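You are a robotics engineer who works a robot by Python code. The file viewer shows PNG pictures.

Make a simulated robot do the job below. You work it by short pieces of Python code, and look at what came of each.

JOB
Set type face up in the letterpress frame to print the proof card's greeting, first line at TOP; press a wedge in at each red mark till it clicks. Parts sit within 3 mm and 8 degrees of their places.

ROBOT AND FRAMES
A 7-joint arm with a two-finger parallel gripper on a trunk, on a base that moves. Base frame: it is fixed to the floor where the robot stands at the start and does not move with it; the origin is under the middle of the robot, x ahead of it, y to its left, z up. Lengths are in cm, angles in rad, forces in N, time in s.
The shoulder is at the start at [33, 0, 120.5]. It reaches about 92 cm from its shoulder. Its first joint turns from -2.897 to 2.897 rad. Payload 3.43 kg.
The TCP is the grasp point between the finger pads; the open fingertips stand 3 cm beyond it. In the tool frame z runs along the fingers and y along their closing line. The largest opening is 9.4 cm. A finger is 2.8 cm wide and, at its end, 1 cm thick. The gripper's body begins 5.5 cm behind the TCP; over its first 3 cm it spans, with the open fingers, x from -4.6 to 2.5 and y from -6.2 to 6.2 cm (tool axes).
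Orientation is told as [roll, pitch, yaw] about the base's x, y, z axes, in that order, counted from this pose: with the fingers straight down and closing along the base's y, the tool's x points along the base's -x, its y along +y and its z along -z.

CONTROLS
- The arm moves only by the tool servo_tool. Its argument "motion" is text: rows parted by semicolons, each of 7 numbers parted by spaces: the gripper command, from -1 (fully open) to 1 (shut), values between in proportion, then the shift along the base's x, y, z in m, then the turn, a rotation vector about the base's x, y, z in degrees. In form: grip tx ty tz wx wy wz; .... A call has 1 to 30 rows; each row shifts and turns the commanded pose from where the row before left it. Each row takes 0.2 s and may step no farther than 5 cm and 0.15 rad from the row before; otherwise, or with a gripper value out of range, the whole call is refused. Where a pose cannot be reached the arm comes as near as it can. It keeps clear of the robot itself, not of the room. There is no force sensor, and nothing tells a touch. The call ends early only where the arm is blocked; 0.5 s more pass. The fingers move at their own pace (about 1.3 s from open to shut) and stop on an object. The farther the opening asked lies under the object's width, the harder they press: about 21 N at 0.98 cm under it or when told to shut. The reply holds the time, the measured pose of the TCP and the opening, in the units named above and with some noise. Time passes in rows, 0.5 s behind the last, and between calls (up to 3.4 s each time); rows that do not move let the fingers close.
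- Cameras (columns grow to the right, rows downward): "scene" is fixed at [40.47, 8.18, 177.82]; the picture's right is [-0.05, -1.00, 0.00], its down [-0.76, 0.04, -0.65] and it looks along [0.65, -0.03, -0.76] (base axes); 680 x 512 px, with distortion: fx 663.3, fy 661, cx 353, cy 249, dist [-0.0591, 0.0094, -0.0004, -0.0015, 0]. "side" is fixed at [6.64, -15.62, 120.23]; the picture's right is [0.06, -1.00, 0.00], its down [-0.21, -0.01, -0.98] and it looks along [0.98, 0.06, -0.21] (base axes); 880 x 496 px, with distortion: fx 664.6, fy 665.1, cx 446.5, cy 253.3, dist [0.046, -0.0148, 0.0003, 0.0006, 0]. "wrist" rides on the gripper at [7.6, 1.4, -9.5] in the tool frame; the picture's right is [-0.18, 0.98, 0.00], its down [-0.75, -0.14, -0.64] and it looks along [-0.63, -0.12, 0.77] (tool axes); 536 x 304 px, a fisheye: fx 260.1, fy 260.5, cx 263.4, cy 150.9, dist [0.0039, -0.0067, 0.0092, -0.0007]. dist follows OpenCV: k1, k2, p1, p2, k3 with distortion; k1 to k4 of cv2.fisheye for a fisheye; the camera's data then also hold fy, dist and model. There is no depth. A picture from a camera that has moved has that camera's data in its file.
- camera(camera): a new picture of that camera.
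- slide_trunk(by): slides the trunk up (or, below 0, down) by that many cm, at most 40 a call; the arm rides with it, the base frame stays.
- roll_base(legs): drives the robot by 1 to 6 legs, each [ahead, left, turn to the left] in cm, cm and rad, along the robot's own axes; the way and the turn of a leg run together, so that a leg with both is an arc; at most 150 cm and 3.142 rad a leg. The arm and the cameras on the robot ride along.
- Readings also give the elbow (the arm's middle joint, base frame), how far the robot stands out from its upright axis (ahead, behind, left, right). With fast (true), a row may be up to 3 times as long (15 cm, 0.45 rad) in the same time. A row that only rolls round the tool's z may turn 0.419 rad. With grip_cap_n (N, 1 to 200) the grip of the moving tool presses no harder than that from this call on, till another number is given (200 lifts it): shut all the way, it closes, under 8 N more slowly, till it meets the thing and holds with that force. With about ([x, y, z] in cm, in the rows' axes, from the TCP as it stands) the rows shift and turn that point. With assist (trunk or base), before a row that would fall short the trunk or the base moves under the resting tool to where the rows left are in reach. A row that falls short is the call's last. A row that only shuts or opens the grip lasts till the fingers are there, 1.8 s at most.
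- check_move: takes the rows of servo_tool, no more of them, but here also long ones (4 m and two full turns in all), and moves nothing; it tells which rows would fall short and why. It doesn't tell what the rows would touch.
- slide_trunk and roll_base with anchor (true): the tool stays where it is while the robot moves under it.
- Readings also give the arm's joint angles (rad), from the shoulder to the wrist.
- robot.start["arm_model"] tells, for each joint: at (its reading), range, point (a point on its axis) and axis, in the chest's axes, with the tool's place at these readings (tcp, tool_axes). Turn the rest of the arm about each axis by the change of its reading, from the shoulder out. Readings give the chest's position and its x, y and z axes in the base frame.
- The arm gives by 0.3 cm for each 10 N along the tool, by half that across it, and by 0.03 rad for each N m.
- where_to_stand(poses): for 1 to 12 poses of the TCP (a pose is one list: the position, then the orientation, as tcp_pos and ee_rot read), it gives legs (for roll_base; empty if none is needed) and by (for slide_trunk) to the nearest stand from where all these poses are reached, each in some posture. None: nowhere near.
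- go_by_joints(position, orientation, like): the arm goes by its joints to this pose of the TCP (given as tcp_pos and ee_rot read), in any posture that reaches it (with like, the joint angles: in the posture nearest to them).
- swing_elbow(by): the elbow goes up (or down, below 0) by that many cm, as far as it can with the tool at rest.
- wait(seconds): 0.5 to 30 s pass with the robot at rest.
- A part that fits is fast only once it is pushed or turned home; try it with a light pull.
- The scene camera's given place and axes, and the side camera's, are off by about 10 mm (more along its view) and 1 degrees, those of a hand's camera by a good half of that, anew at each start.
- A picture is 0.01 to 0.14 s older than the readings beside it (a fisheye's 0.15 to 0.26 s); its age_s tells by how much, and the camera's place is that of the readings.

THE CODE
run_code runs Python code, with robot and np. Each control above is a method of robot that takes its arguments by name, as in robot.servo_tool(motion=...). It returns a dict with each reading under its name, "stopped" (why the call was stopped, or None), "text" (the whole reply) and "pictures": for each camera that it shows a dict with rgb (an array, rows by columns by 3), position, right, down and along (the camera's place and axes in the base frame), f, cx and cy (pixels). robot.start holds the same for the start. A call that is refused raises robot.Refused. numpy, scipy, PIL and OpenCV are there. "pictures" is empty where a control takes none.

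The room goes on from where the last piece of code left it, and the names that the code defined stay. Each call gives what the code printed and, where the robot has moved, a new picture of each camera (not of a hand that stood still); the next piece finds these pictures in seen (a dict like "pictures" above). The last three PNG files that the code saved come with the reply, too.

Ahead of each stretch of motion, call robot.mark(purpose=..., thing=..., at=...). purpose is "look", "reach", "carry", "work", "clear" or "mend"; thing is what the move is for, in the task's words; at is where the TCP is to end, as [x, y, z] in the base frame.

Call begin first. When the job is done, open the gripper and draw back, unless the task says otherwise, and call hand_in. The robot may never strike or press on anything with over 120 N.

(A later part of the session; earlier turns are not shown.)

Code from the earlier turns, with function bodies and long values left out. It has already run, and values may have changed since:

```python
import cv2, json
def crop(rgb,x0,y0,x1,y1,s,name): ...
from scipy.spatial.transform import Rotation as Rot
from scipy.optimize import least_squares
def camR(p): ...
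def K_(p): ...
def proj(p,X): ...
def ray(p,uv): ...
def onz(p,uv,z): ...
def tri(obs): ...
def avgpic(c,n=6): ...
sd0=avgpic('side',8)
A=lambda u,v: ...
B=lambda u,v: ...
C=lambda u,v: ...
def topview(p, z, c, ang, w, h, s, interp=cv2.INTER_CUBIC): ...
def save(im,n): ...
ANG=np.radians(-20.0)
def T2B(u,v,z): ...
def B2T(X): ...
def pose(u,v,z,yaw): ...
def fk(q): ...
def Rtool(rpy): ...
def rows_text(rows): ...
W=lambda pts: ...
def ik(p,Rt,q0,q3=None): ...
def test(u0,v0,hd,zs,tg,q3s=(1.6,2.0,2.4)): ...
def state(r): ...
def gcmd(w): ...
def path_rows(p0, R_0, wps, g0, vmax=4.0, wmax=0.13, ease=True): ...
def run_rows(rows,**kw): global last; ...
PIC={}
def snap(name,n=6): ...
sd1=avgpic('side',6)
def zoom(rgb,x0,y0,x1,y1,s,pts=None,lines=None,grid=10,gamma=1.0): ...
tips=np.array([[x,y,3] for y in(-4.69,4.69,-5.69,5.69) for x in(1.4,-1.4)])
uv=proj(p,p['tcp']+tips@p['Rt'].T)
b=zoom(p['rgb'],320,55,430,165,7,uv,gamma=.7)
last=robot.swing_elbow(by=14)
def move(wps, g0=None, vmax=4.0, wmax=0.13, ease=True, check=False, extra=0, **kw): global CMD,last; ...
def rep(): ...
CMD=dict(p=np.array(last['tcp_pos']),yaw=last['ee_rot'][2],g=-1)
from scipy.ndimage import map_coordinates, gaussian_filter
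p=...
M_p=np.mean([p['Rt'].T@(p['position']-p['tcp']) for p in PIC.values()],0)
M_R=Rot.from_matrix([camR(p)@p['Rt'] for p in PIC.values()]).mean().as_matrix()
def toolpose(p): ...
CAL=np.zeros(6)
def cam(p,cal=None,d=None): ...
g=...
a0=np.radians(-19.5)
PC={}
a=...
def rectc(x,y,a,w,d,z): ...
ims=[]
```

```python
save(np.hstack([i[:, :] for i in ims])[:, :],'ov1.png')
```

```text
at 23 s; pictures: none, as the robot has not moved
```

View /workdir/runs/start0/ov1.png

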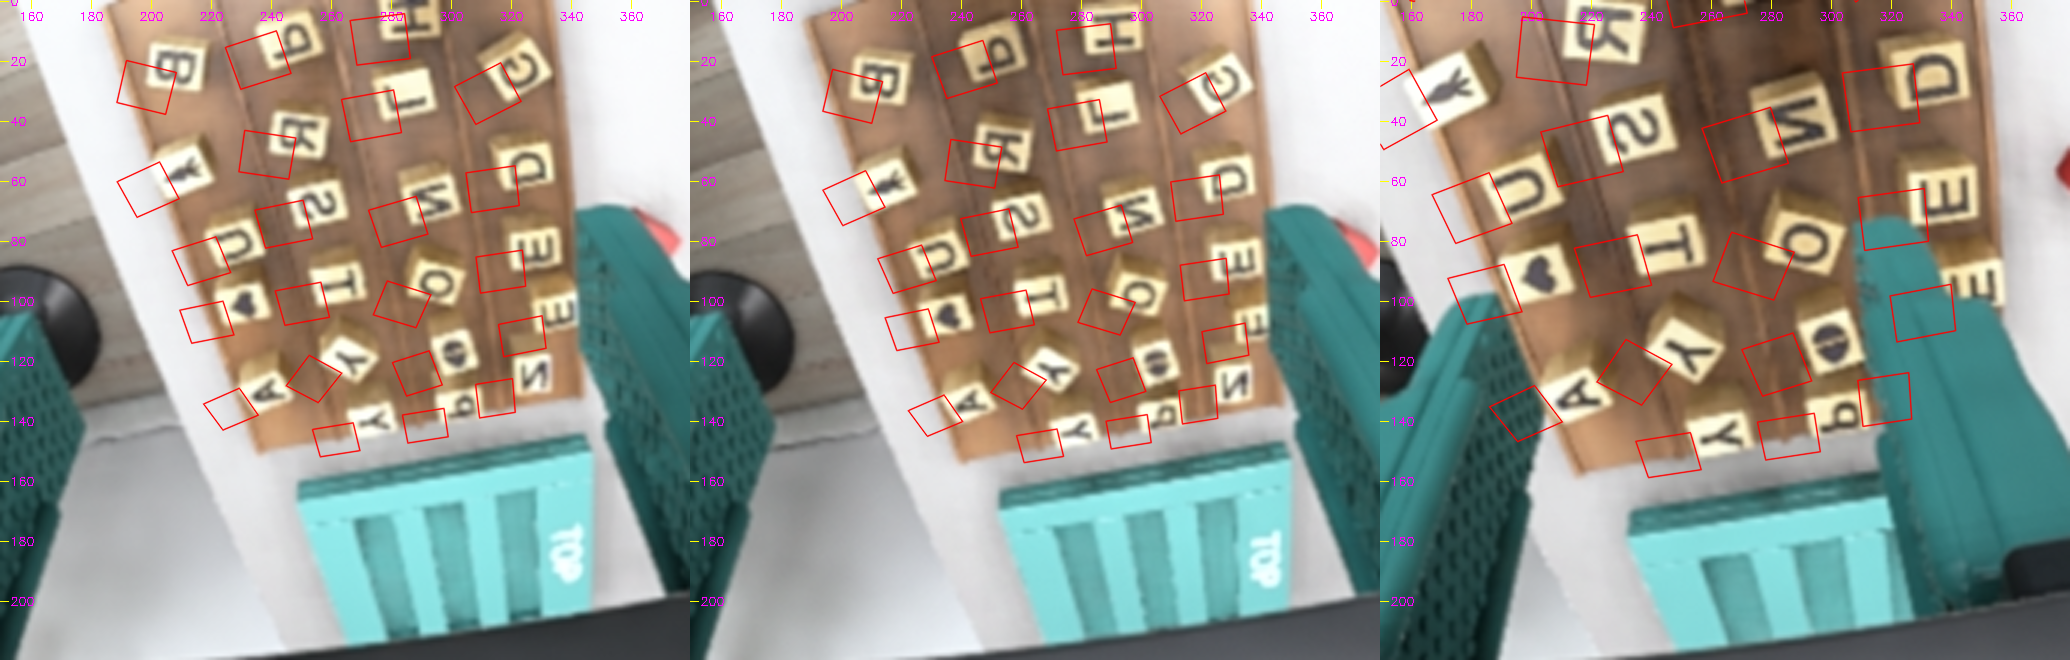

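```python
def chan(p,kind='lum'):
    key='ch_'+kind
    if key not in p:
        f=p['rgb'].astype(float)
        lin=(f/255)**2.2
        if kind=='lum': c=lin@np.array([.35,.5,.15])
        if kind=='teal': c=((f[...,1]-f[...,0]>18)&(f[...,1]<175)).astype(float)
        p[key]=c
    return p[key]
def samp(im,uv,order=3): return map_coordinates(im,[uv[...,1],uv[...,0]],order=order,mode='nearest',prefilter=order>1)
from scipy.ndimage import spline_filter
def edge_search(p,A3,B3,inside,rng=3.0,n=7,sign=1,kind='lum',t0=.18,t1=.82,minc=.06,mask=True,im=None):
    # points where the picture drops (sign=1) from inside to outside along the edge A-B
    t=np.linspace(t0,t1,n); X=A3+(B3-A3)*t[:,None]; uv=proj(p,X); tg=proj(p,X+(B3-A3)*.01)-uv; tg/=np.linalg.norm(tg,axis=1,keepdims=True)
    nr=np.c_[tg[:,1],-tg[:,0]]; ci=proj(p,inside)[0]
    if np.mean(np.sum(nr*(uv-ci),1))<0: nr=-nr
    s=np.arange(-rng-1,rng+1.01,.25); G=uv[:,None]+nr[:,None]*s[None,:,None]
    if im is None:
        im=chan(p,kind)
    pr=np.mean([cv2.remap(im.astype(np.float32),(G[...,0]+tg[:,None,0]*o).astype(np.float32),(G[...,1]+tg[:,None,1]*o).astype(np.float32),cv2.INTER_CUBIC) for o in(-.7,0,.7)],0)
    gr=sign*(pr[:,:-8]-pr[:,8:]); ss=s[4:-4]; out=[]
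    tm=chan(p,'teal') if mask else None; H,Wd=im.shape
    for i in range(n):
        if sign==0: gi=np.abs(pr[i,:-8]-pr[i,8:])
        else: gi=gr[i]
        j=np.argmax(gi*(1-.25*(ss/rng)**2))
        while 0<j<len(ss)-1 and max(gi[j-1],gi[j+1])>gi[j]: j+=1 if gi[j+1]>gi[j-1] else -1
        if j in(0,len(ss)-1) or gi[j]<minc: continue
        den=gi[j-1]-2*gi[j]+gi[j+1]; e=ss[j]+(.25*.5*(gi[j-1]-gi[j+1])/den if den<0 else 0); q=uv[i]+nr[i]*e
        if not(2<q[0]<Wd-3 and 2<q[1]<H-3): continue
        if mask and tm[max(int(q[1])-2,0):int(q[1])+4,max(int(q[0])-2,0):int(q[0])+4].max()>0: continue
        out.append(q)
    return np.array(out).reshape(-1,2)
def line_res(p,A3,B3,uv):
    n=np.cross(A3-p['position'],B3-p['position']); n/=np.linalg.norm(n); return ray(p,uv)@n*p['f']
def top_edges(p,v,w,d,z,rng):
    c=rectc(*v,w,d,z); return [edge_search(p,c[i],c[(i+1)%4],c.mean(0),rng) for i in range(4)]
def fit_top(p,v,w,d,z,rngs=(3,2,1.5,1.5)):
    v=np.array(v,float); v0=v.copy()
    for rng in rngs:
        E=top_edges(p,v,w,d,z,rng)
        if sum(len(e)>=3 for e in E)<2: return None,None,None
        def f(x):
            c=rectc(*x,w,d,z); return np.concatenate([line_res(p,c[i],c[(i+1)%4],E[i]) for i in range(4) if len(E[i])]+[(x-v0)*[.3,.3,.3]])
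        s=least_squares(f,v,loss='soft_l1',f_scale=.3); v=s.x
    return v,E,np.sqrt(np.mean(s.fun**2))
X,_=tri([(cam(PIC['s2']),np.array([266.7,97.7])),(cam(PIC['s3']),np.array([246,80.7]))]); print(X,_,PC['T'])
OBS={}; ims=[]
for k,c in(('s0',(170+465/5-.4,470/5-.4)),('s2',(266.7,97.7)),('s3',(246,80.7))):
    q=cam(PIC[k]); off=onz(q,c,X[2])[0][:2]-PC['T'][:2]; L=[];pts=[]
    for n,v in PC.items():
        vv,E,e=fit_top(q,v+[*off,0],1.8,2.05,X[2],(4,3,2,1.5))
        if vv is None: continue
        if e<.5: OBS[k,n]=(vv,E); L.append(proj(q,rectc(*vv,1.8,2.05,X[2])[[0,1,2,3,0]]))
        print(k,n,vv-v,'%.2f'%e,[len(x) for x in E])
    ims.append(zoom(q['rgb'],155,0,365,165,4,None,L,grid=20))
save(np.hstack(ims[1:]),'a.png'); _=robot.camera(camera='wrist')
```

```text
[97.45 10.   88.01] [array([ 0.3, -0.4]), array([-0.4,  0.5])] [96.33  8.84 -0.34]
s0 G [0.38 1.73 0.13] 0.70 [5, 7, 5, 7]
s0 D [0.77 1.84 0.17] 0.92 [4, 7, 5, 7]
s0 E1 [ 0.97  1.64 -0.05] 0.42 [7, 7, 0, 7]
s0 E2 [ 1.16  1.75 -0.01] 0.50 [7, 7, 0, 7]
s0 N2 [1.23 1.4  0.38] 0.74 [7, 7, 4, 1]
s0 H [ 0.7   1.31 -0.03] 0.11 [0, 0, 6, 6]
s0 L [0.47 1.43 0.12] 0.66 [7, 7, 7, 7]
s0 N1 [ 0.74  1.4  -0.12] 0.67 [7, 7, 4, 7]
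s0 O [1.01 1.47 0.19] 0.68 [7, 7, 7, 7]
s0 egg [1.32 1.62 0.12] 0.65 [6, 7, 7, 7]
s0 P2 [ 1.43  1.52 -0.14] 0.66 [6, 0, 7, 7]
s0 P1 [ 0.84  0.92 -0.53] 0.43 [3, 0, 3, 3]
s0 R [0.49 1.05 0.15] 0.70 [5, 7, 5, 7]
s0 S [ 0.75  1.21 -0.01] 0.73 [5, 7, 7, 7]
s0 T [1.01 1.16 0.04] 0.70 [6, 7, 5, 7]
s0 Y2 [ 0.94  1.09 -0.08] 0.47 [7, 3, 7, 7]
s0 Y1 [ 1.56  1.27 -0.13] 0.61 [7, 6, 4, 7]
s0 B [0.89 1.7  0.26] 0.31 [0, 4, 5, 4]
s0 car [0.62 0.88 0.04] 0.66 [3, 7, 6, 6]
s0 U [ 0.79  0.87 -0.13] 0.72 [7, 5, 5, 7]
s0 heart [ 1.05  0.95 -0.09] 0.66 [5, 7, 7, 7]
s0 A [ 1.39  0.92 -0.2 ] 0.61 [7, 6, 7, 5]
s2 G [0.54 1.43 0.08] 0.44 [7, 7, 0, 7]
s2 D [0.87 1.53 0.12] 0.84 [7, 7, 3, 7]
s2 E1 [ 1.12  1.48 -0.02] 0.41 [7, 7, 0, 7]
s2 E2 [ 1.3   1.64 -0.01] 0.42 [7, 4, 0, 5]
s2 N2 [1.45 1.21 0.06] 0.75 [7, 6, 4, 0]
s2 H [ 0.78  1.01 -0.04] 0.64 [6, 0, 6, 7]
s2 L [0.6  1.21 0.08] 0.69 [6, 7, 5, 7]
s2 N1 [ 0.94  1.27 -0.27] 0.76 [4, 7, 4, 5]
s2 O [ 1.2   1.31 -0.1 ] 0.71 [7, 7, 7, 7]
s2 egg [ 1.53  1.47 -0.08] 0.68 [7, 7, 6, 7]
s2 P2 [1.65 1.44 0.04] 0.74 [5, 0, 7, 7]
s2 P1 [ 0.98  0.81 -0.38] 0.39 [3, 0, 4, 3]
s2 R [0.68 0.92 0.17] 0.79 [5, 7, 6, 6]
s2 S [ 0.91  1.02 -0.01] 0.73 [5, 7, 7, 7]
s2 T [ 1.2   1.05 -0.09] 0.72 [7, 7, 7, 7]
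s2 Y2 [ 1.16  0.91 -0.02] 0.39 [7, 1, 7, 7]
s2 Y1 [1.72 1.26 0.16] 0.66 [3, 4, 7, 7]
s2 B [1.08 1.46 0.15] 0.29 [0, 4, 5, 4]
s2 car [0.76 0.63 0.06] 0.64 [6, 7, 6, 7]
s2 U [1.04 0.79 0.17] 0.79 [6, 5, 4, 7]
s2 heart [ 1.24  0.76 -0.07] 0.65 [5, 7, 7, 7]
s2 A [ 1.58  0.78 -0.15] 0.62 [7, 7, 4, 6]
s3 D [1.41 1.36 0.37] 0.38 [0, 0, 4, 5]
s3 E1 [ 0.96  1.45 -0.08] 0.41 [0, 4, 6, 7]
s3 E2 [ 1.2   1.54 -0.  ] 0.07 [0, 0, 5, 5]
s3 N1 [0.74 1.32 0.  ] 0.46 [7, 7, 0, 7]
s3 O [1.04 1.37 0.04] 0.46 [7, 7, 0, 7]
s3 egg [ 1.42  1.58 -0.02] 0.25 [0, 3, 7, 7]
s3 P2 [1.66 1.31 0.01] 0.14 [7, 0, 0, 7]
s3 R [0.75 1.33 0.03] 0.09 [4, 7, 0, 0]
s3 S [0.74 1.18 0.04] 0.30 [0, 7, 7, 7]
s3 T [ 1.14  1.19 -0.07] 0.69 [2, 7, 3, 7]
s3 Y2 [ 1.13  0.95 -0.03] 0.53 [7, 1, 7, 7]
s3 Y1 [0.59 1.22 0.47] 0.21 [3, 7, 0, 0]
s3 U [ 0.92  1.28 -0.02] 0.41 [0, 5, 0, 6]
s3 heart [1.1  0.85 0.04] 0.82 [3, 7, 6, 7]
s3 A [1.49 0.86 0.01] 0.46 [7, 7, 0, 6]
at 23 s; pictures: a.png
```

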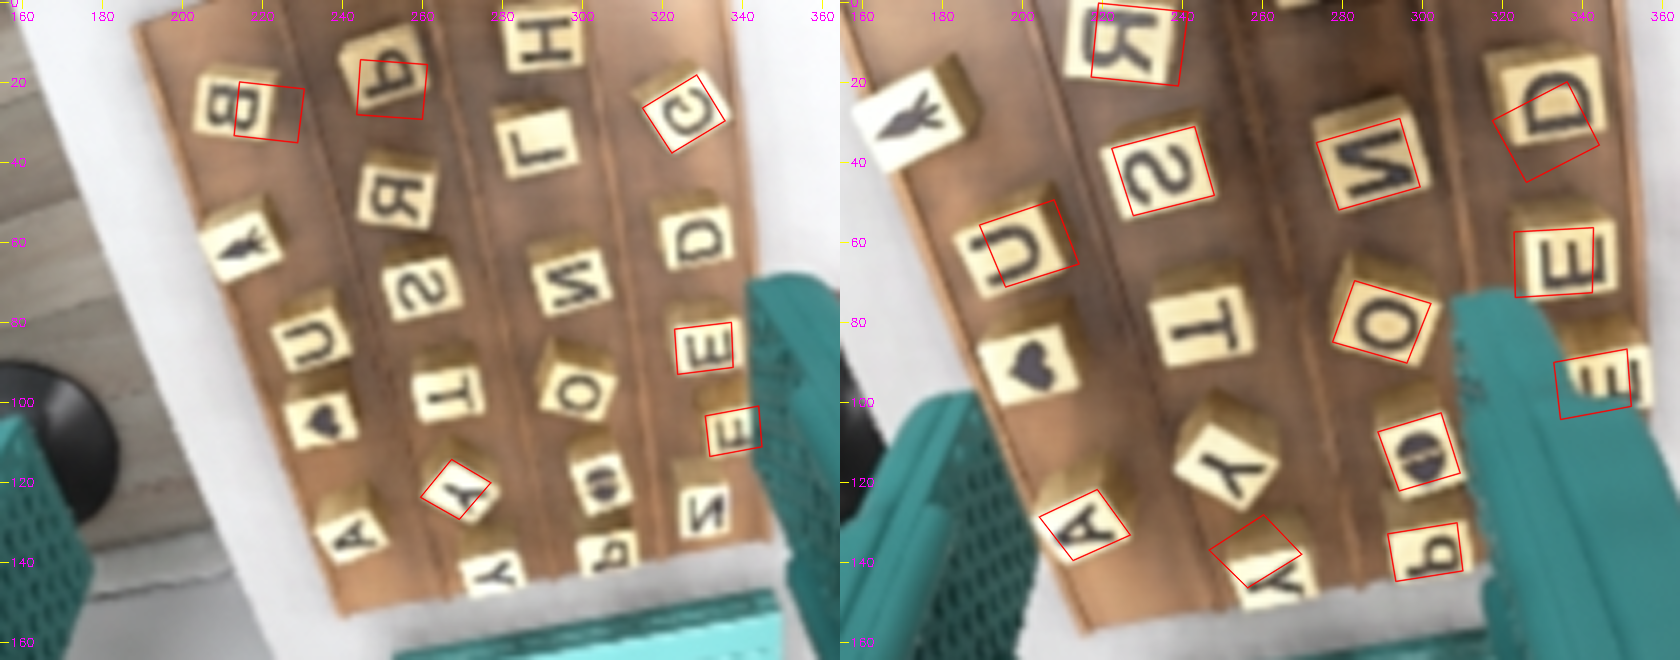

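```python
ZT=90.4; W0,D0=1.85,2.2
OBS={}; ims=[]
for k,c in(('s0',(170+465/5-.4,470/5-.4)),('s1',(266.7,97.7)),('s2',(266.7,97.7)),('s3',(246,80.7))):
    q=cam(PIC[k]); off=onz(q,c,ZT)[0][:2]-PC['T'][:2]; L=[];pts=[]
    for n,v in PC.items():
        vv,E,e=fit_top(q,v+[*off,0],W0,D0,ZT,(3,2.5,2,1.5))
        if vv is None: continue
        if e<.45 and sum(len(x)>=3 for x in E)>=3: OBS[k,n]=(vv,E); L.append(proj(q,rectc(*vv,W0,D0,ZT)[[0,1,2,3,0]]))
    print(k,off,[n for (kk,n) in OBS if kk==k])
    ims.append(zoom(q['rgb'],155,0,365,165,4,None,L,grid=20))
save(np.hstack(ims[2:]),'a.png'); _=robot.camera(camera='wrist')
def BA(keys,names,verbose=True):
    ob=[(k,n) for (k,n) in OBS if k in keys and n in names]; names=[n for n in names if any(o[1]==n for o in ob)]
    x0=np.r_[CAL,ZT,W0,D0,np.zeros(6*len(keys)),np.concatenate([[OBS[o][0] for o in ob if o[1]==n][-1] for n in names])]
    def f(x):
        cs={k:cam(PIC[k],x[:6],x[9+6*i:15+6*i]) for i,k in enumerate(keys)}; b=9+6*len(keys); r=[]
        for k,n in ob:
            j=names.index(n); c=rectc(*x[b+3*j:b+3*j+3],x[7],x[8],x[6]); E=OBS[k,n][1]
            r+=[line_res(cs[k],c[i],c[(i+1)%4],E[i])/.5 for i in range(4) if len(E[i])]
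        r.append(x[:6]/[.6,.6,.6,.012,.012,.012]); r.append((x[9:b].reshape(-1,6)/[.05,.05,.05,.002,.002,.002]).ravel())
        return np.concatenate(r)
    s=least_squares(f,x0,loss='soft_l1',x_scale='jac',max_nfev=25); x=s.x; b=9+6*len(keys)
    sd=np.sqrt(np.diag(np.linalg.pinv(s.jac.T@s.jac)))
    print('rms px',np.sqrt(np.mean(s.fun**2))*.5,'cal',np.round(x[:6],4).tolist(),'z,w,d',x[6:9],'sd',np.round(sd[:9],4).tolist()); print(np.round(x[9:b].reshape(-1,6)*[1,1,1,100,100,100],2))
    return x,{n:x[b+3*j:b+3*j+3] for j,n in enumerate(names)}
x,PB=BA(['s1','s2','s3'],list(PC))
```

```text
s0 [-0.09  1.95] ['G', 'D', 'E1', 'E2', 'N2', 'L', 'N1', 'O', 'egg', 'P2', 'R', 'S', 'T', 'Y1', 'B', 'car', 'U', 'heart', 'A']
s1 [0.03 1.75] ['G', 'D', 'E1', 'E2', 'N2', 'L', 'N1', 'O', 'egg', 'P2', 'R', 'S', 'T', 'Y1', 'B', 'car', 'U', 'heart', 'A']
s2 [0.03 1.73] ['G', 'D', 'E1', 'E2', 'N2', 'L', 'N1', 'O', 'egg', 'P2', 'R', 'S', 'T', 'Y1', 'B', 'car', 'U', 'heart', 'A']
s3 [0.26 1.94] ['P2', 'Y1', 'car', 'A']
rms px 0.20639769082223194 cal [-0.0225, 0.0335, 0.0514, -0.0081, 0.0018, 0.0107] z,w,d [89.53  1.84  2.21] sd [0.6004, 0.6012, 0.6032, 0.0058, 0.0069, 0.0113, 0.6956, 0.0245, 0.0275]
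[[ 0.03 -0.04  0.04 -0.15 -0.11 -0.01]
 [ 0.02  0.05  0.01  0.13  0.03  0.11]
 [-0.11 -0.   -0.05  0.    0.11 -0.08]]
at 23 s; pictures: a.png
```

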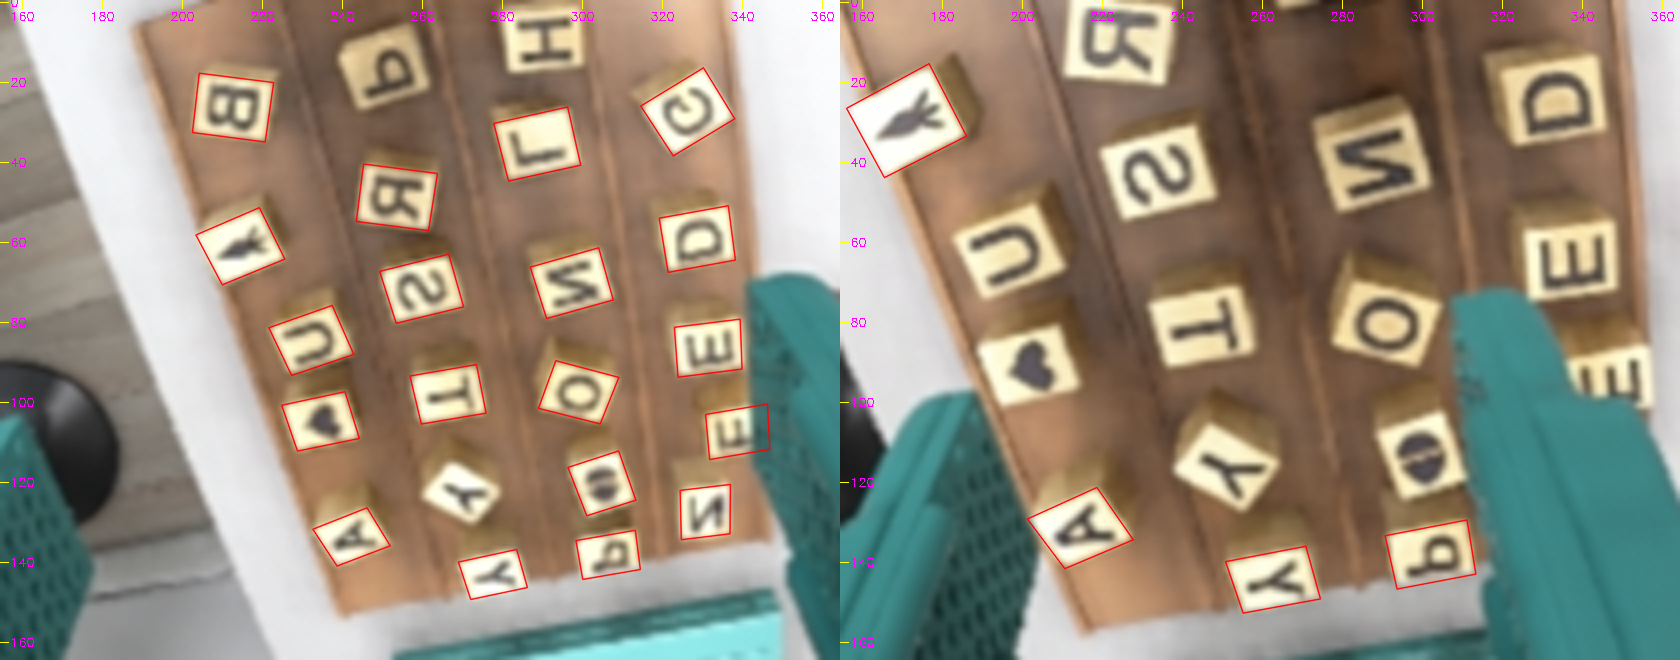

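```python
CAL=x[:6].copy(); ZT,W0,D0=x[6:9]
PC['Y2'][2]=ANG+np.radians(-42)
off=np.mean([PB[n][:2]-PC[n][:2] for n in PB],0); print(off)
for n in PC: PC[n]=PB[n].copy() if n in PB else PC[n]+[*off,0]
def refit(keys,rngs=(2.5,2,1.5,1.5),show=None):
    ims=[]
    for k in keys:
        q=cam(PIC[k]); L=[]
        for n,v in PC.items():
            OBS.pop((k,n),None)
            vv,E,e=fit_top(q,v,W0,D0,ZT,rngs)
            if vv is None: continue
            if e<.45 and sum(len(x)>=3 for x in E)>=3: OBS[k,n]=(vv,E); L.append(proj(q,rectc(*vv,W0,D0,ZT)[[0,1,2,3,0]]))
        print(k,[n for (kk,n) in OBS if kk==k]); ims.append((q,L))
    return ims
ims=refit(['s0','s1','s2','s3'])
x,PB=BA(['s1','s2','s3'],list(PC))
CAL=x[:6].copy(); ZT,W0,D0=x[6:9]; PC.update(PB)
save(np.hstack([zoom(q['rgb'],155,0,365,165,4,None,L,grid=20) for q,L in ims[2:]]),'a.png')
p=PIC['s3']
save(np.hstack([zoom(p['rgb'],160,85,230,175,9,gamma=.7),zoom(p['rgb'],290,55,360,145,9,gamma=.7)]),'b.png')
_=robot.camera(camera='wrist')
for n,v in PC.items(): print(n,B2T([*v[:2],0])[0,:2],'%.1f'%np.degrees(v[2]-ANG))
```

```text
[0.05 1.62]
s0 ['G', 'D', 'E1', 'E2', 'N2', 'L', 'N1', 'O', 'egg', 'P2', 'R', 'S', 'T', 'Y2', 'Y1', 'B', 'car', 'U', 'heart', 'A']
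s1 ['G', 'D', 'E1', 'E2', 'N2', 'L', 'N1', 'O', 'egg', 'P2', 'R', 'S', 'T', 'Y2', 'Y1', 'B', 'car', 'U', 'heart', 'A']
s2 ['G', 'D', 'E1', 'E2', 'N2', 'L', 'N1', 'O', 'egg', 'P2', 'R', 'S', 'T', 'Y2', 'Y1', 'B', 'car', 'U', 'heart', 'A']
s3 ['D', 'E1', 'N1', 'O', 'egg', 'P2', 'R', 'S', 'T', 'Y1', 'car', 'U', 'heart', 'A']
rms px 0.22303242793118772 cal [-0.0138, 0.0517, 0.0416, -0.006, 0.0, 0.0032] z,w,d [89.47  1.83  2.21] sd [0.5999, 0.6031, 0.602, 0.0051, 0.0063, 0.0084, 0.687, 0.0225, 0.026]
[[ 0.03 -0.05  0.04 -0.08 -0.07 -0.08]
 [ 0.03  0.04  0.01  0.22  0.07  0.05]
 [-0.11  0.   -0.05 -0.08  0.02  0.04]]
G [-29.59   8.18] 25.4
D [-25.37   8.1 ] 3.2
E1 [-21.42   8.18] -0.2
E2 [-17.99   9.04] 4.0
N2 [-14.7    7.75] 88.0
H [-32.25   4.44] -2.5
L [-29.21   3.51] 4.1
N1 [-24.44   3.89] 7.5
O [-20.44   3.6 ] -25.9
egg [-16.59   4.02] 101.8
P2 [-13.39   3.94] 2.8
P1 [-32.35  -0.26] 5.5
R [-28.31  -1.02] -19.4
S [-25.11  -0.88] 3.2
T [-21.16  -0.74] 0.1
Y2 [-17.15  -1.02] -45.3
Y1 [-13.29  -0.51] 3.3
B [-32.23  -5.2 ] 158.4
car [-27.78  -6.2 ] 10.0
U [-24.04  -4.8 ] 187.7
heart [-21.    -5.25] 1.6
A [-16.01  -5.37] 194.1
at 23 s; pictures: a.png, b.png
```

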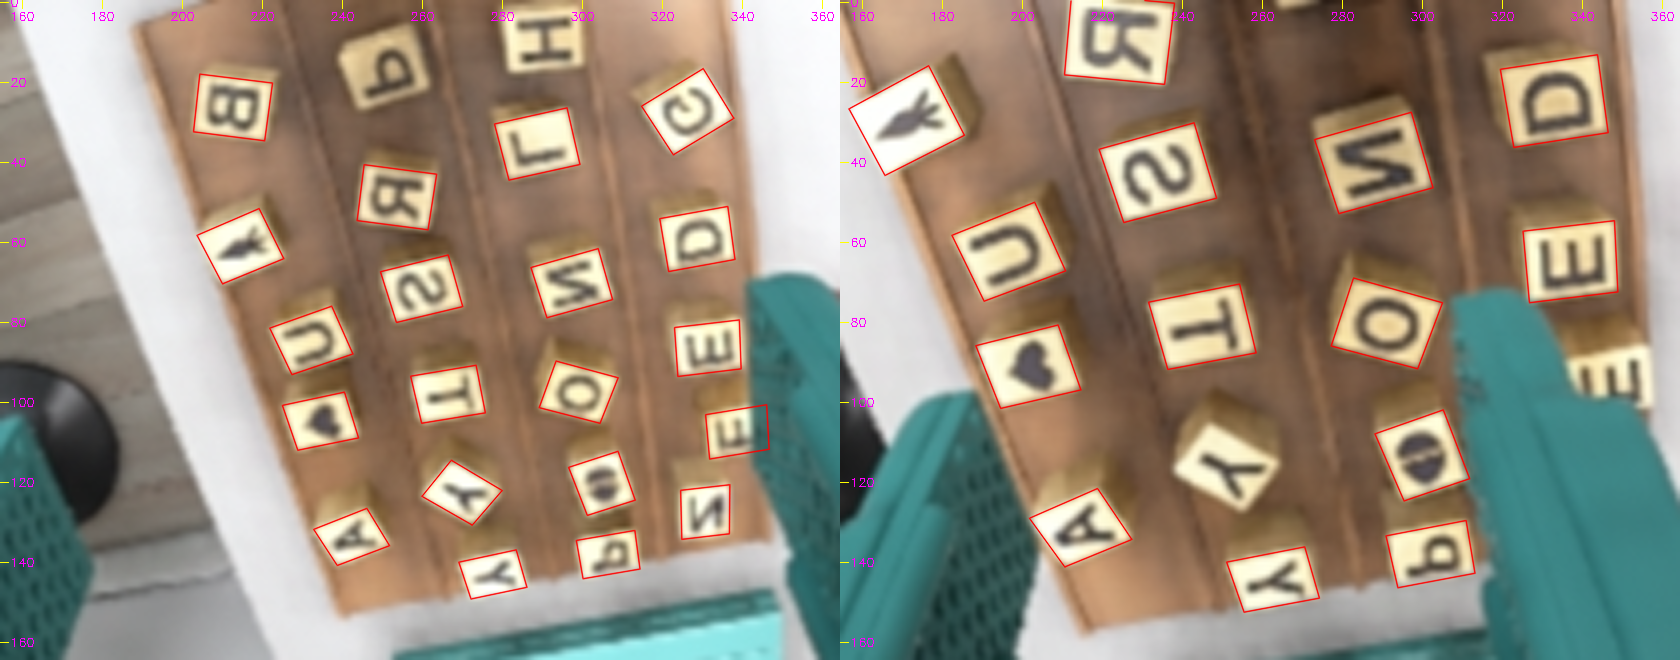

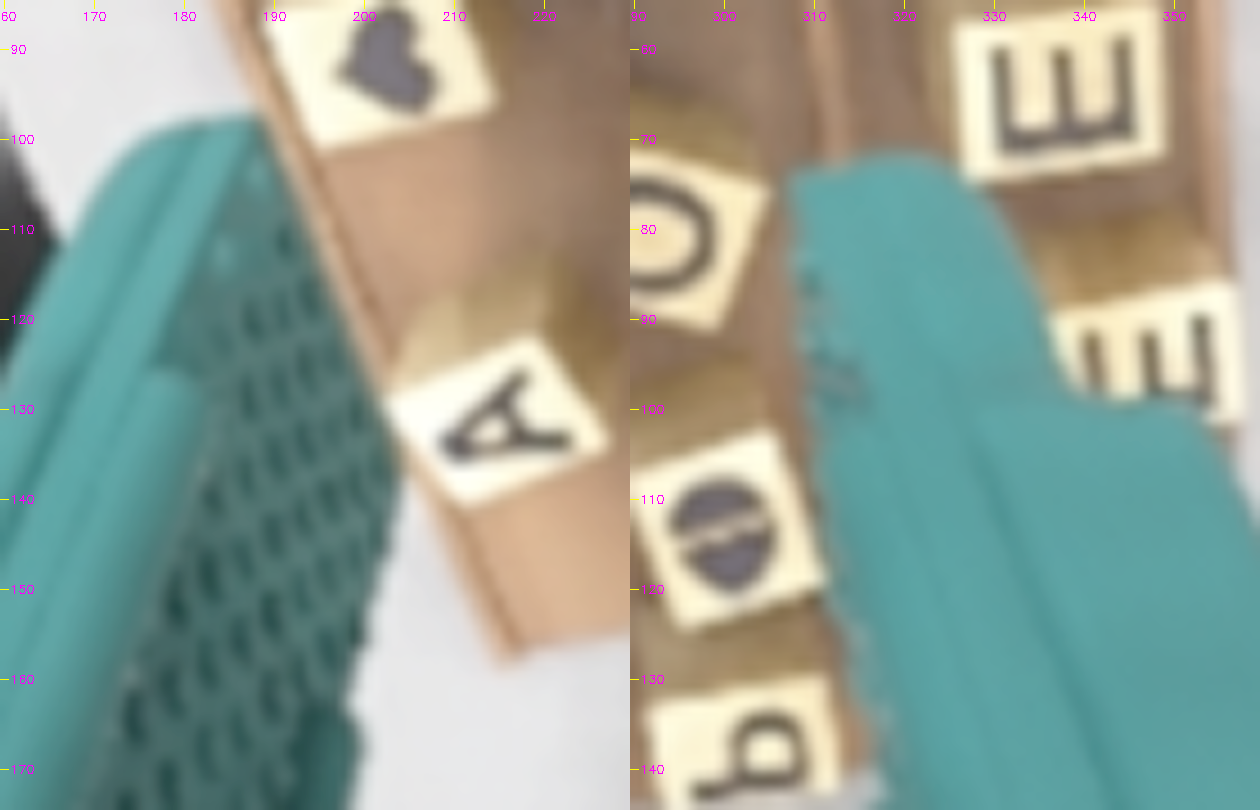

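```python
def toolcam(cal=None):
    cal=CAL if cal is None else cal
    q=dict(PIC['s3']); q['position']=M_p+cal[:3]; q['right'],q['down'],q['along']=Rot.from_rotvec(cal[3:]).as_matrix()@M_R; return q
TIP=[(9.38,-1,1,(160.5,103.5)),(9.38,-1,-1,(178,141.5)),(9.38,1,1,(341.3,69.5)),(9.38,1,-1,(342.5,116.5)),(5.98,-1,1,(188.8,97.6)),(5.98,-1,-1,(204.5,136.5)),(5.98,1,1,(307.2,73.6))]
def tipfit():
    def f(x):
        q=toolcam(x[:6]); X=np.array([[sx*x[6],sy*(o/2+x[7]),3] for o,sy,sx,uv in TIP])
        return np.r_[((proj(q,X)-np.array([t[3] for t in TIP]))/.5).ravel(),(x[3:6]-CAL[3:])/[.005,.006,.008]]
    s=least_squares(f,np.r_[CAL,1.4,0]); print(np.round(s.x,4).tolist(),np.round(np.sqrt(np.diag(np.linalg.inv(s.jac.T@s.jac))),3),s.fun*.5); return s.x
xt=tipfit()
```

```text
[-1.1882, 0.4761, 0.9286, -0.0054, 0.0042, -0.0041, 1.3414, 0.0649] [0.1  0.08 0.15 0.01 0.01 0.   0.02 0.05] [-0.08 -0.33  0.09  0.37 -0.23  0.5   0.21 -0.99 -0.18 -1.13  0.01  0.7   0.1   0.88  0.06  0.34 -0.45]
at 23 s; pictures: none, as the robot has not moved
```

```python
def recal(new):
    global CAL,ZT
    q0=cam(PIC['s3']); q1=cam(PIC['s3'],new); z1=ZT+(q1['position'][2]-q0['position'][2])
    for n,v in PC.items():
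        PC[n][:2]=onz(q1,proj(q0,[*v[:2],ZT]),z1)[0][:2]
    CAL=np.array(new); ZT=z1
recal(np.r_[xt[:3],CAL[3:]]); print(ZT)
PC['egg'][2]-=np.pi
e=PC['egg']; print(e,B2T([*e[:2],0]))
robot.mark(purpose='reach',thing='egg type',at=[float(e[0]),float(e[1]),float(ZT+2)])
move([([e[0],e[1],ZT+6.5],e[2]+np.pi/2,3.0)],check=True,extra=2); rep(); p=snap('h_egg',6); sd3=avgpic('side',4); sc3=avgpic('scene',4)
ims=refit(['h_egg'],(4,3,2,1.5)); q,L=ims[0]
save(zoom(q['rgb'],130,0,400,200,5,None,L+[proj(q,rectc(*PC['egg'],W0,D0,ZT)[[0,1,2,3,0]])],grid=10,gamma=.8),'a.png')
save(zoom(sd3['rgb'],220,220,400,390,6),'b.png')
```

```text
88.58119440847496
[103.83  13.44  -1.71] [[-15.42   4.44   0.  ]]
t 24.9 tcp [103.9, 13.47, 95.01] err [ 0.07  0.03 -0.07] rot [-0.003, 0.003, -0.141] yawerr 0.002 open 3.03 q [-1.714, 1.419, 1.782, 1.888, -1.361, -1.424, 0.019] elbow [72.04, 20.51, 121.3] chest [76.78, -16.18, 127.77] None
h_egg ['E1', 'E2', 'O', 'egg', 'P2']
at 25 s; pictures: scene, wrist, side, a.png, b.png
```

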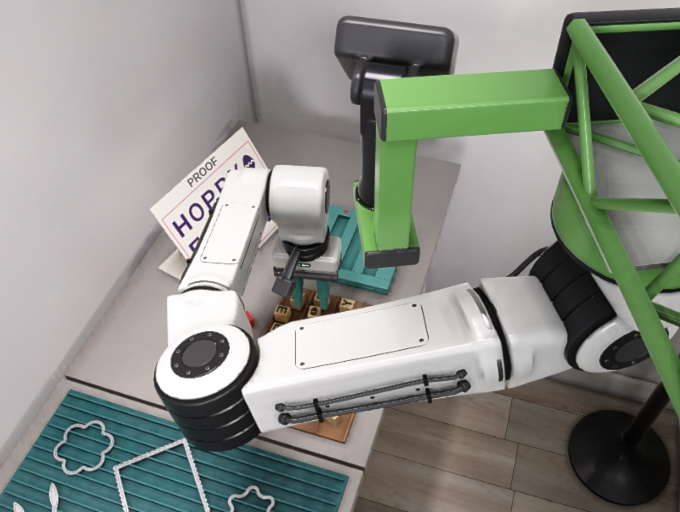

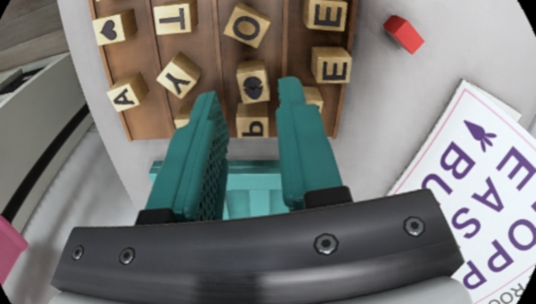

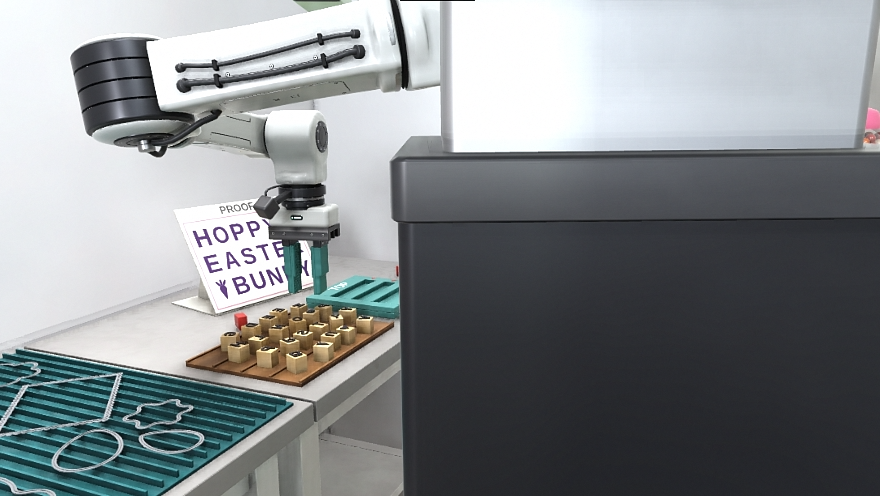

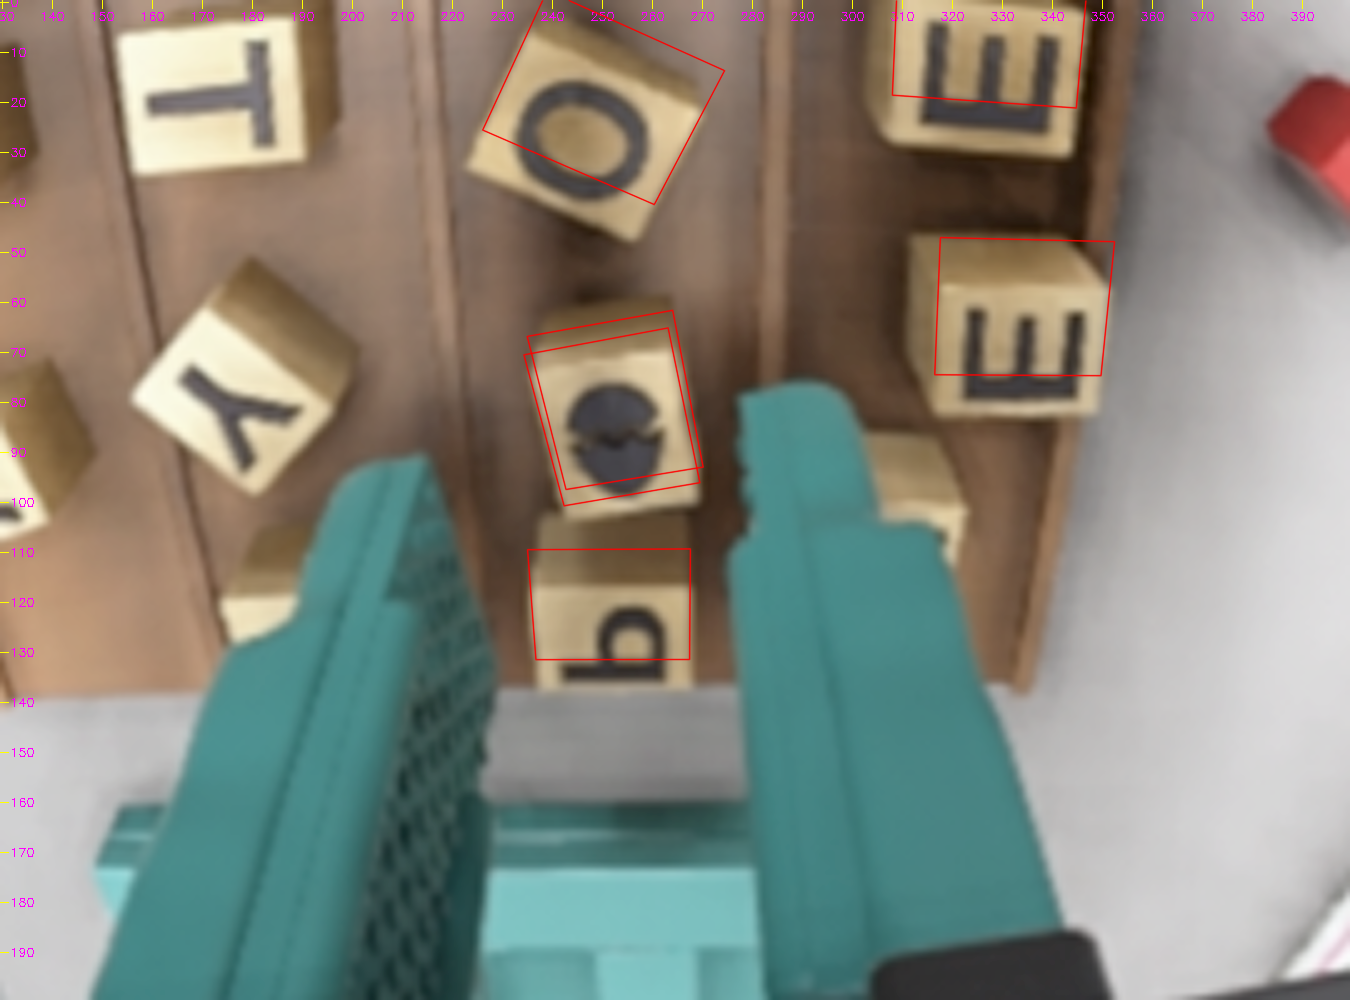

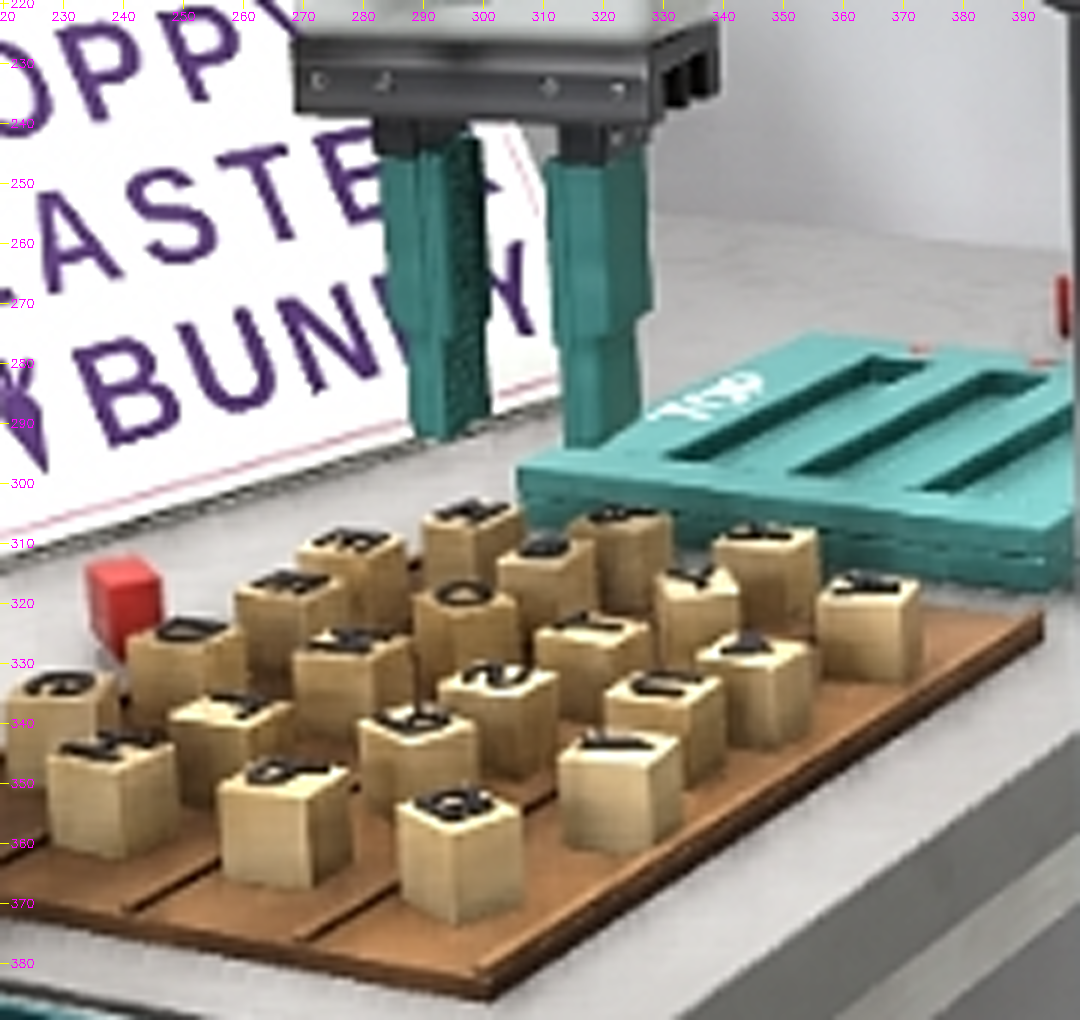

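```python
def coarse(p,v,w,d,z,R=.6,dA=8,im=None,sign=1):
    im=(chan(p)**.6 if im is None else im).astype(np.float32); tm=cv2.dilate(chan(p,'teal').astype(np.float32),np.ones((3,3)))
    t=np.linspace(-.4,.4,7); e=.09
    def ring(o): return np.vstack([np.c_[t*w,np.full(7,-d/2-o)],np.c_[np.full(7,w/2+o),t*d],np.c_[t*w,np.full(7,d/2+o)],np.c_[np.full(7,-w/2-o),t*d]])
    gx=np.arange(-R,R+.01,.05); D=np.array(np.meshgrid(gx,gx)).reshape(2,-1).T; best=(-1e9,)
    for da in np.radians(np.arange(-dA,dA+.1,2)):
        a=v[2]+da; Rm=np.array([[np.cos(a),np.sin(a)],[-np.sin(a),np.cos(a)]]); vals=[]; ok=1
        for o in(-e,e):
            P=(ring(o)@Rm)[None]+D[:,None]+v[:2]; uv=proj(p,np.c_[P.reshape(-1,2),np.full(P.size//2,z)]).reshape(len(D),-1,2).astype(np.float32)
            vals.append(cv2.remap(im,uv[...,0],uv[...,1],cv2.INTER_LINEAR,borderMode=cv2.BORDER_REPLICATE)); ok=ok*(1-cv2.remap(tm,uv[...,0],uv[...,1],cv2.INTER_LINEAR))
        sc=(np.clip(sign*(vals[0]-vals[1]),-.25,.25)*ok).mean(1); j=np.argmax(sc)
        if sc[j]>best[0]: best=(sc[j],np.array([*(v[:2]+D[j]),a]))
    return best[1],best[0]
def refit(keys,R=.5,names=None,dA=4):
    ims=[]
    for k in keys:
        q=cam(PIC[k]); L=[]
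        for n,v in PC.items():
            if names and n not in names: continue
            OBS.pop((k,n),None); uv=proj(q,[*v[:2],ZT])[0]
            if not(0<uv[0]<536 and 3<uv[1]<200): continue
            v1,s=coarse(q,v,W0,D0,ZT,R,dA)
            if s<.05: continue
            vv,E,e=fit_top(q,v1,W0,D0,ZT,(1.5,1.5))
            if vv is None: continue
            if e<.45 and sum(len(x)>=3 for x in E)>=3: OBS[k,n]=(vv,E); L.append(proj(q,rectc(*vv,W0,D0,ZT)[[0,1,2,3,0]]))
        print(k,[n for (kk,n) in OBS if kk==k]); ims.append((q,L))
    return ims
ims=refit(['h_egg'],.6)
q,L=ims[0]
save(zoom(q['rgb'],90,0,370,150,5,None,L,grid=10,gamma=.8),'a.png')
TIP+=[(3.03,-1,1,(214.7,90.6)),(3.03,-1,-1,(229,132.5)),(3.03,1,1,(277.2,78.2))]
xt=tipfit()
def BA(keys,names,ext=None):
    ob=[(k,n) for (k,n) in OBS if k in keys and n in names]; names=[n for n in names if any(o[1]==n for o in ob)]
    x0=np.r_[CAL,ZT,W0,D0,1.34,0.06,np.zeros(6*len(keys)),np.concatenate([[OBS[o][0] for o in ob if o[1]==n][-1] for n in names])]; b=11+6*len(keys)
    def f(x):
        cs={k:cam(PIC[k],x[:6],x[11+6*i:17+6*i]) for i,k in enumerate(keys)}; r=[]
        for k,n in ob:
            j=names.index(n); c=rectc(*x[b+3*j:b+3*j+3],x[7],x[8],x[6]); E=OBS[k,n][1]
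            r+=[line_res(cs[k],c[i],c[(i+1)%4],E[i])/.6 for i in range(4) if len(E[i])]
        X=np.array([[sx*x[9],sy*(o/2+x[10]),3] for o,sy,sx,uv in TIP]); r.append(((proj(toolcam(x[:6]),X)-np.array([t[3] for t in TIP]))/.7).ravel())
        r.append(x[:6]/[1,1,1,.012,.012,.012]); r.append((x[11:b].reshape(-1,6)/[.06,.06,.06,.002,.002,.002]).ravel())
        return np.concatenate(r)
    s=least_squares(f,x0,loss='soft_l1',x_scale='jac',max_nfev=25); x=s.x
    sd=np.sqrt(np.diag(np.linalg.pinv(s.jac.T@s.jac)))
    print('rms',np.sqrt(np.mean(s.fun**2)),'cal',np.round(x[:6],4).tolist(),'z,w,d,a,dl',np.round(x[6:11],3).tolist(),'sd',np.round(sd[:11],4).tolist()); print(np.round(x[11:b].reshape(-1,6)*[1,1,1,100,100,100],2))
    return x,{n:x[b+3*j:b+3*j+3] for j,n in enumerate(names)}
x,PB=BA(['s1','s2','s3','h_egg'],list(PC))
e=OBS['h_egg','egg'][0]
a=topview(q,ZT+.1,e[:2],e[2],3,3,200)
b=cv2.resize(sd0['rgb'][210:236,273:299],(600,600),interpolation=cv2.INTER_CUBIC)
save(np.hstack([a,b]),'b.png'); _=robot.camera(camera='wrist')
```

```text
h_egg ['E1', 'E2', 'O', 'egg', 'P2', 'T', 'Y2', 'heart', 'A']
[-1.1798, 0.5073, 0.9007, -0.0049, 0.0058, -0.0042, 1.3461, 0.0764] [0.07 0.07 0.09 0.01 0.01 0.   0.01 0.02] [-0.14 -0.45  0.09  0.26 -0.34  0.27  0.17 -1.15 -0.36 -1.25 -0.09  0.61  0.05  0.65  0.34 -0.05 -0.06  0.42  0.23  0.68  0.11  0.48 -0.46]
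rms 5.099649188314049 cal [-0.9855, 0.4254, 0.9679, 0.0094, -0.002, -0.0081] z,w,d,a,dl [88.586, 1.817, 2.204, 1.354, 0.079] sd [0.082, 0.0497, 0.1249, 0.0035, 0.0032, 0.0038, 0.1658, 0.0096, 0.0105, 0.0243, 0.0368]
[[ 0.01 -0.02  0.02 -0.1   0.01 -0.02]
 [ 0.01  0.08 -0.01  0.13  0.14  0.11]
 [ 0.01 -0.03  0.01 -0.11 -0.04  0.16]
 [-0.03 -0.   -0.03  0.14 -0.1  -0.38]]
at 25 s; pictures: a.png, b.png
```

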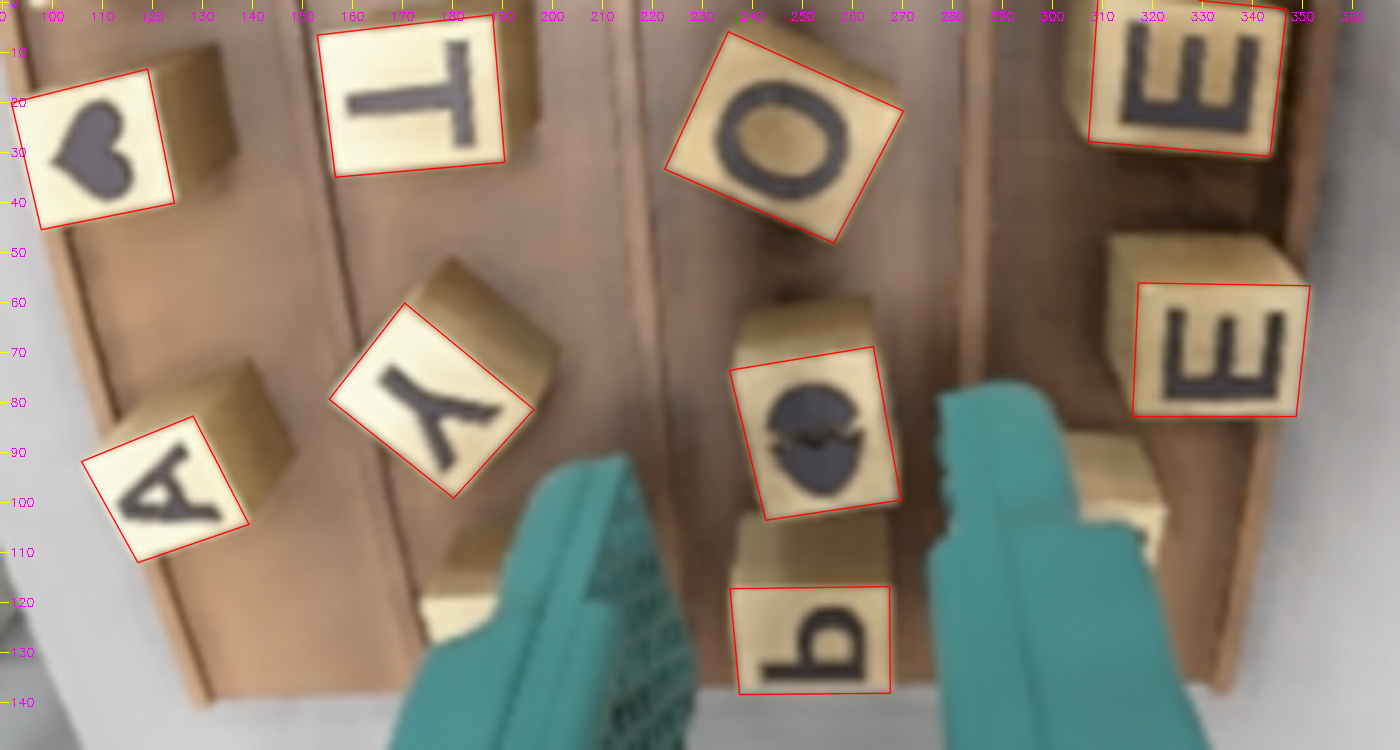

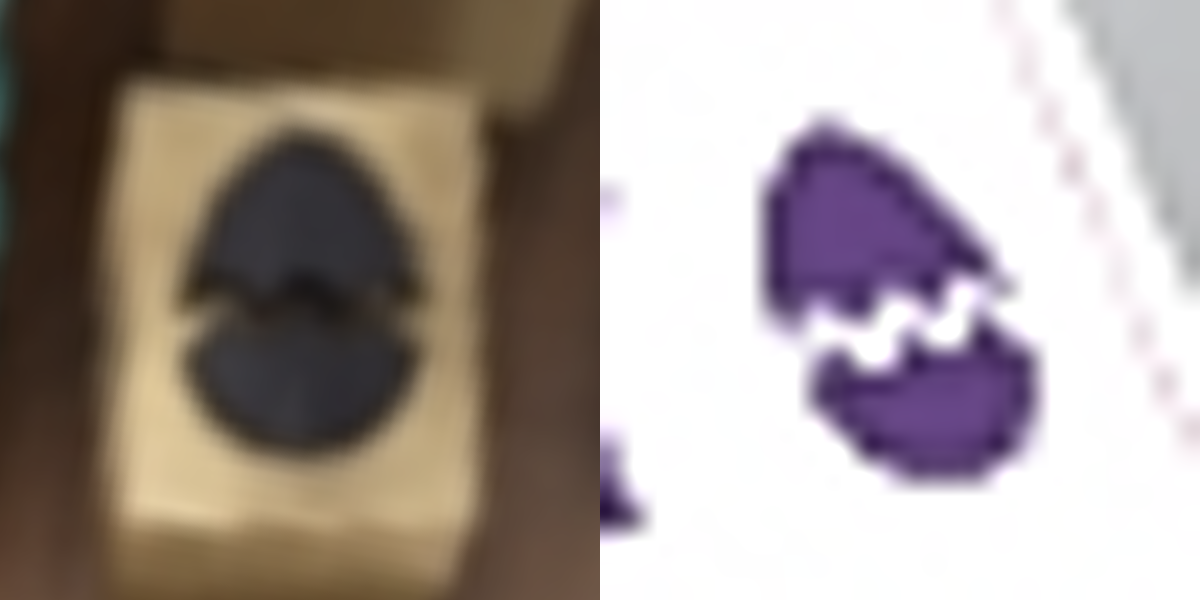

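```python
def apply(x,PB):
    global CAL,ZT,W0,D0
    CAL=x[:6].copy(); ZT,W0,D0=x[6:9]; PC.update(PB)
PB['egg']=OBS['h_egg','egg'][0].copy(); apply(x,PB)
ims=refit(['s1','s2','s3','h_egg'],.4)
x,PB=BA(['s1','s2','s3','h_egg'],list(PC)); apply(x,PB)
q=cam(PIC['h_egg'])
def height(q,top,bot,z):
    X=onz(q,top,z)[0]; v=ray(q,bot)[0]; t=(X[:2]-q['position'][:2])@v[:2]/(v[:2]@v[:2]); return z-(q['position'][2]+t*v[2])
print('H',height(q,(170.5,60.3),(180,51),ZT),height(q,(128,83),(139,71.5),ZT),height(q,(119,13.5),(133,8),ZT),height(q,(317.2,56),(311,46.3),ZT),height(q,(264.3,69),(264,58.5),ZT))
q=cam(PIC['s0'])
save(zoom(PIC['s0']['rgb'],240,135,360,220,12,gamma=2),'a.png')
save(zoom(sd0['rgb'],300,268,440,325,11,gamma=1.3),'b.png'); _=robot.camera(camera='wrist')
```

```text
s1 ['G', 'D', 'E1', 'E2', 'N2', 'H', 'L', 'N1', 'O', 'egg', 'P1', 'R', 'S', 'T', 'Y2', 'Y1', 'B', 'car', 'U', 'heart', 'A']
s2 ['G', 'D', 'E1', 'E2', 'N2', 'H', 'L', 'N1', 'O', 'egg', 'P1', 'R', 'S', 'T', 'Y2', 'Y1', 'B', 'car', 'U', 'heart', 'A']
s3 ['D', 'E1', 'N1', 'O', 'egg', 'P2', 'R', 'S', 'T', 'Y2', 'Y1', 'car', 'U', 'heart', 'A']
h_egg ['E1', 'E2', 'O', 'egg', 'P2', 'T', 'Y2', 'heart', 'A']
rms 0.4168051411609618 cal [-1.0113, 0.4433, 0.9527, 0.0074, -0.0005, -0.0073] z,w,d,a,dl [88.586, 1.82, 2.21, 1.353, 0.08] sd [0.0825, 0.0497, 0.124, 0.0036, 0.0032, 0.0038, 0.1757, 0.0106, 0.0117, 0.0244, 0.0365]
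[[ 0.01 -0.02  0.03 -0.1  -0.03 -0.01]
 [ 0.02  0.07 -0.    0.15  0.11  0.12]
 [ 0.02 -0.03  0.01 -0.15  0.01  0.12]
 [-0.07 -0.   -0.04  0.15 -0.08 -0.34]]
H 1.992397563122836 1.985134687751298 2.0207562460919775 2.092013799423242 1.9418118044884949
at 25 s; pictures: a.png, b.png
```

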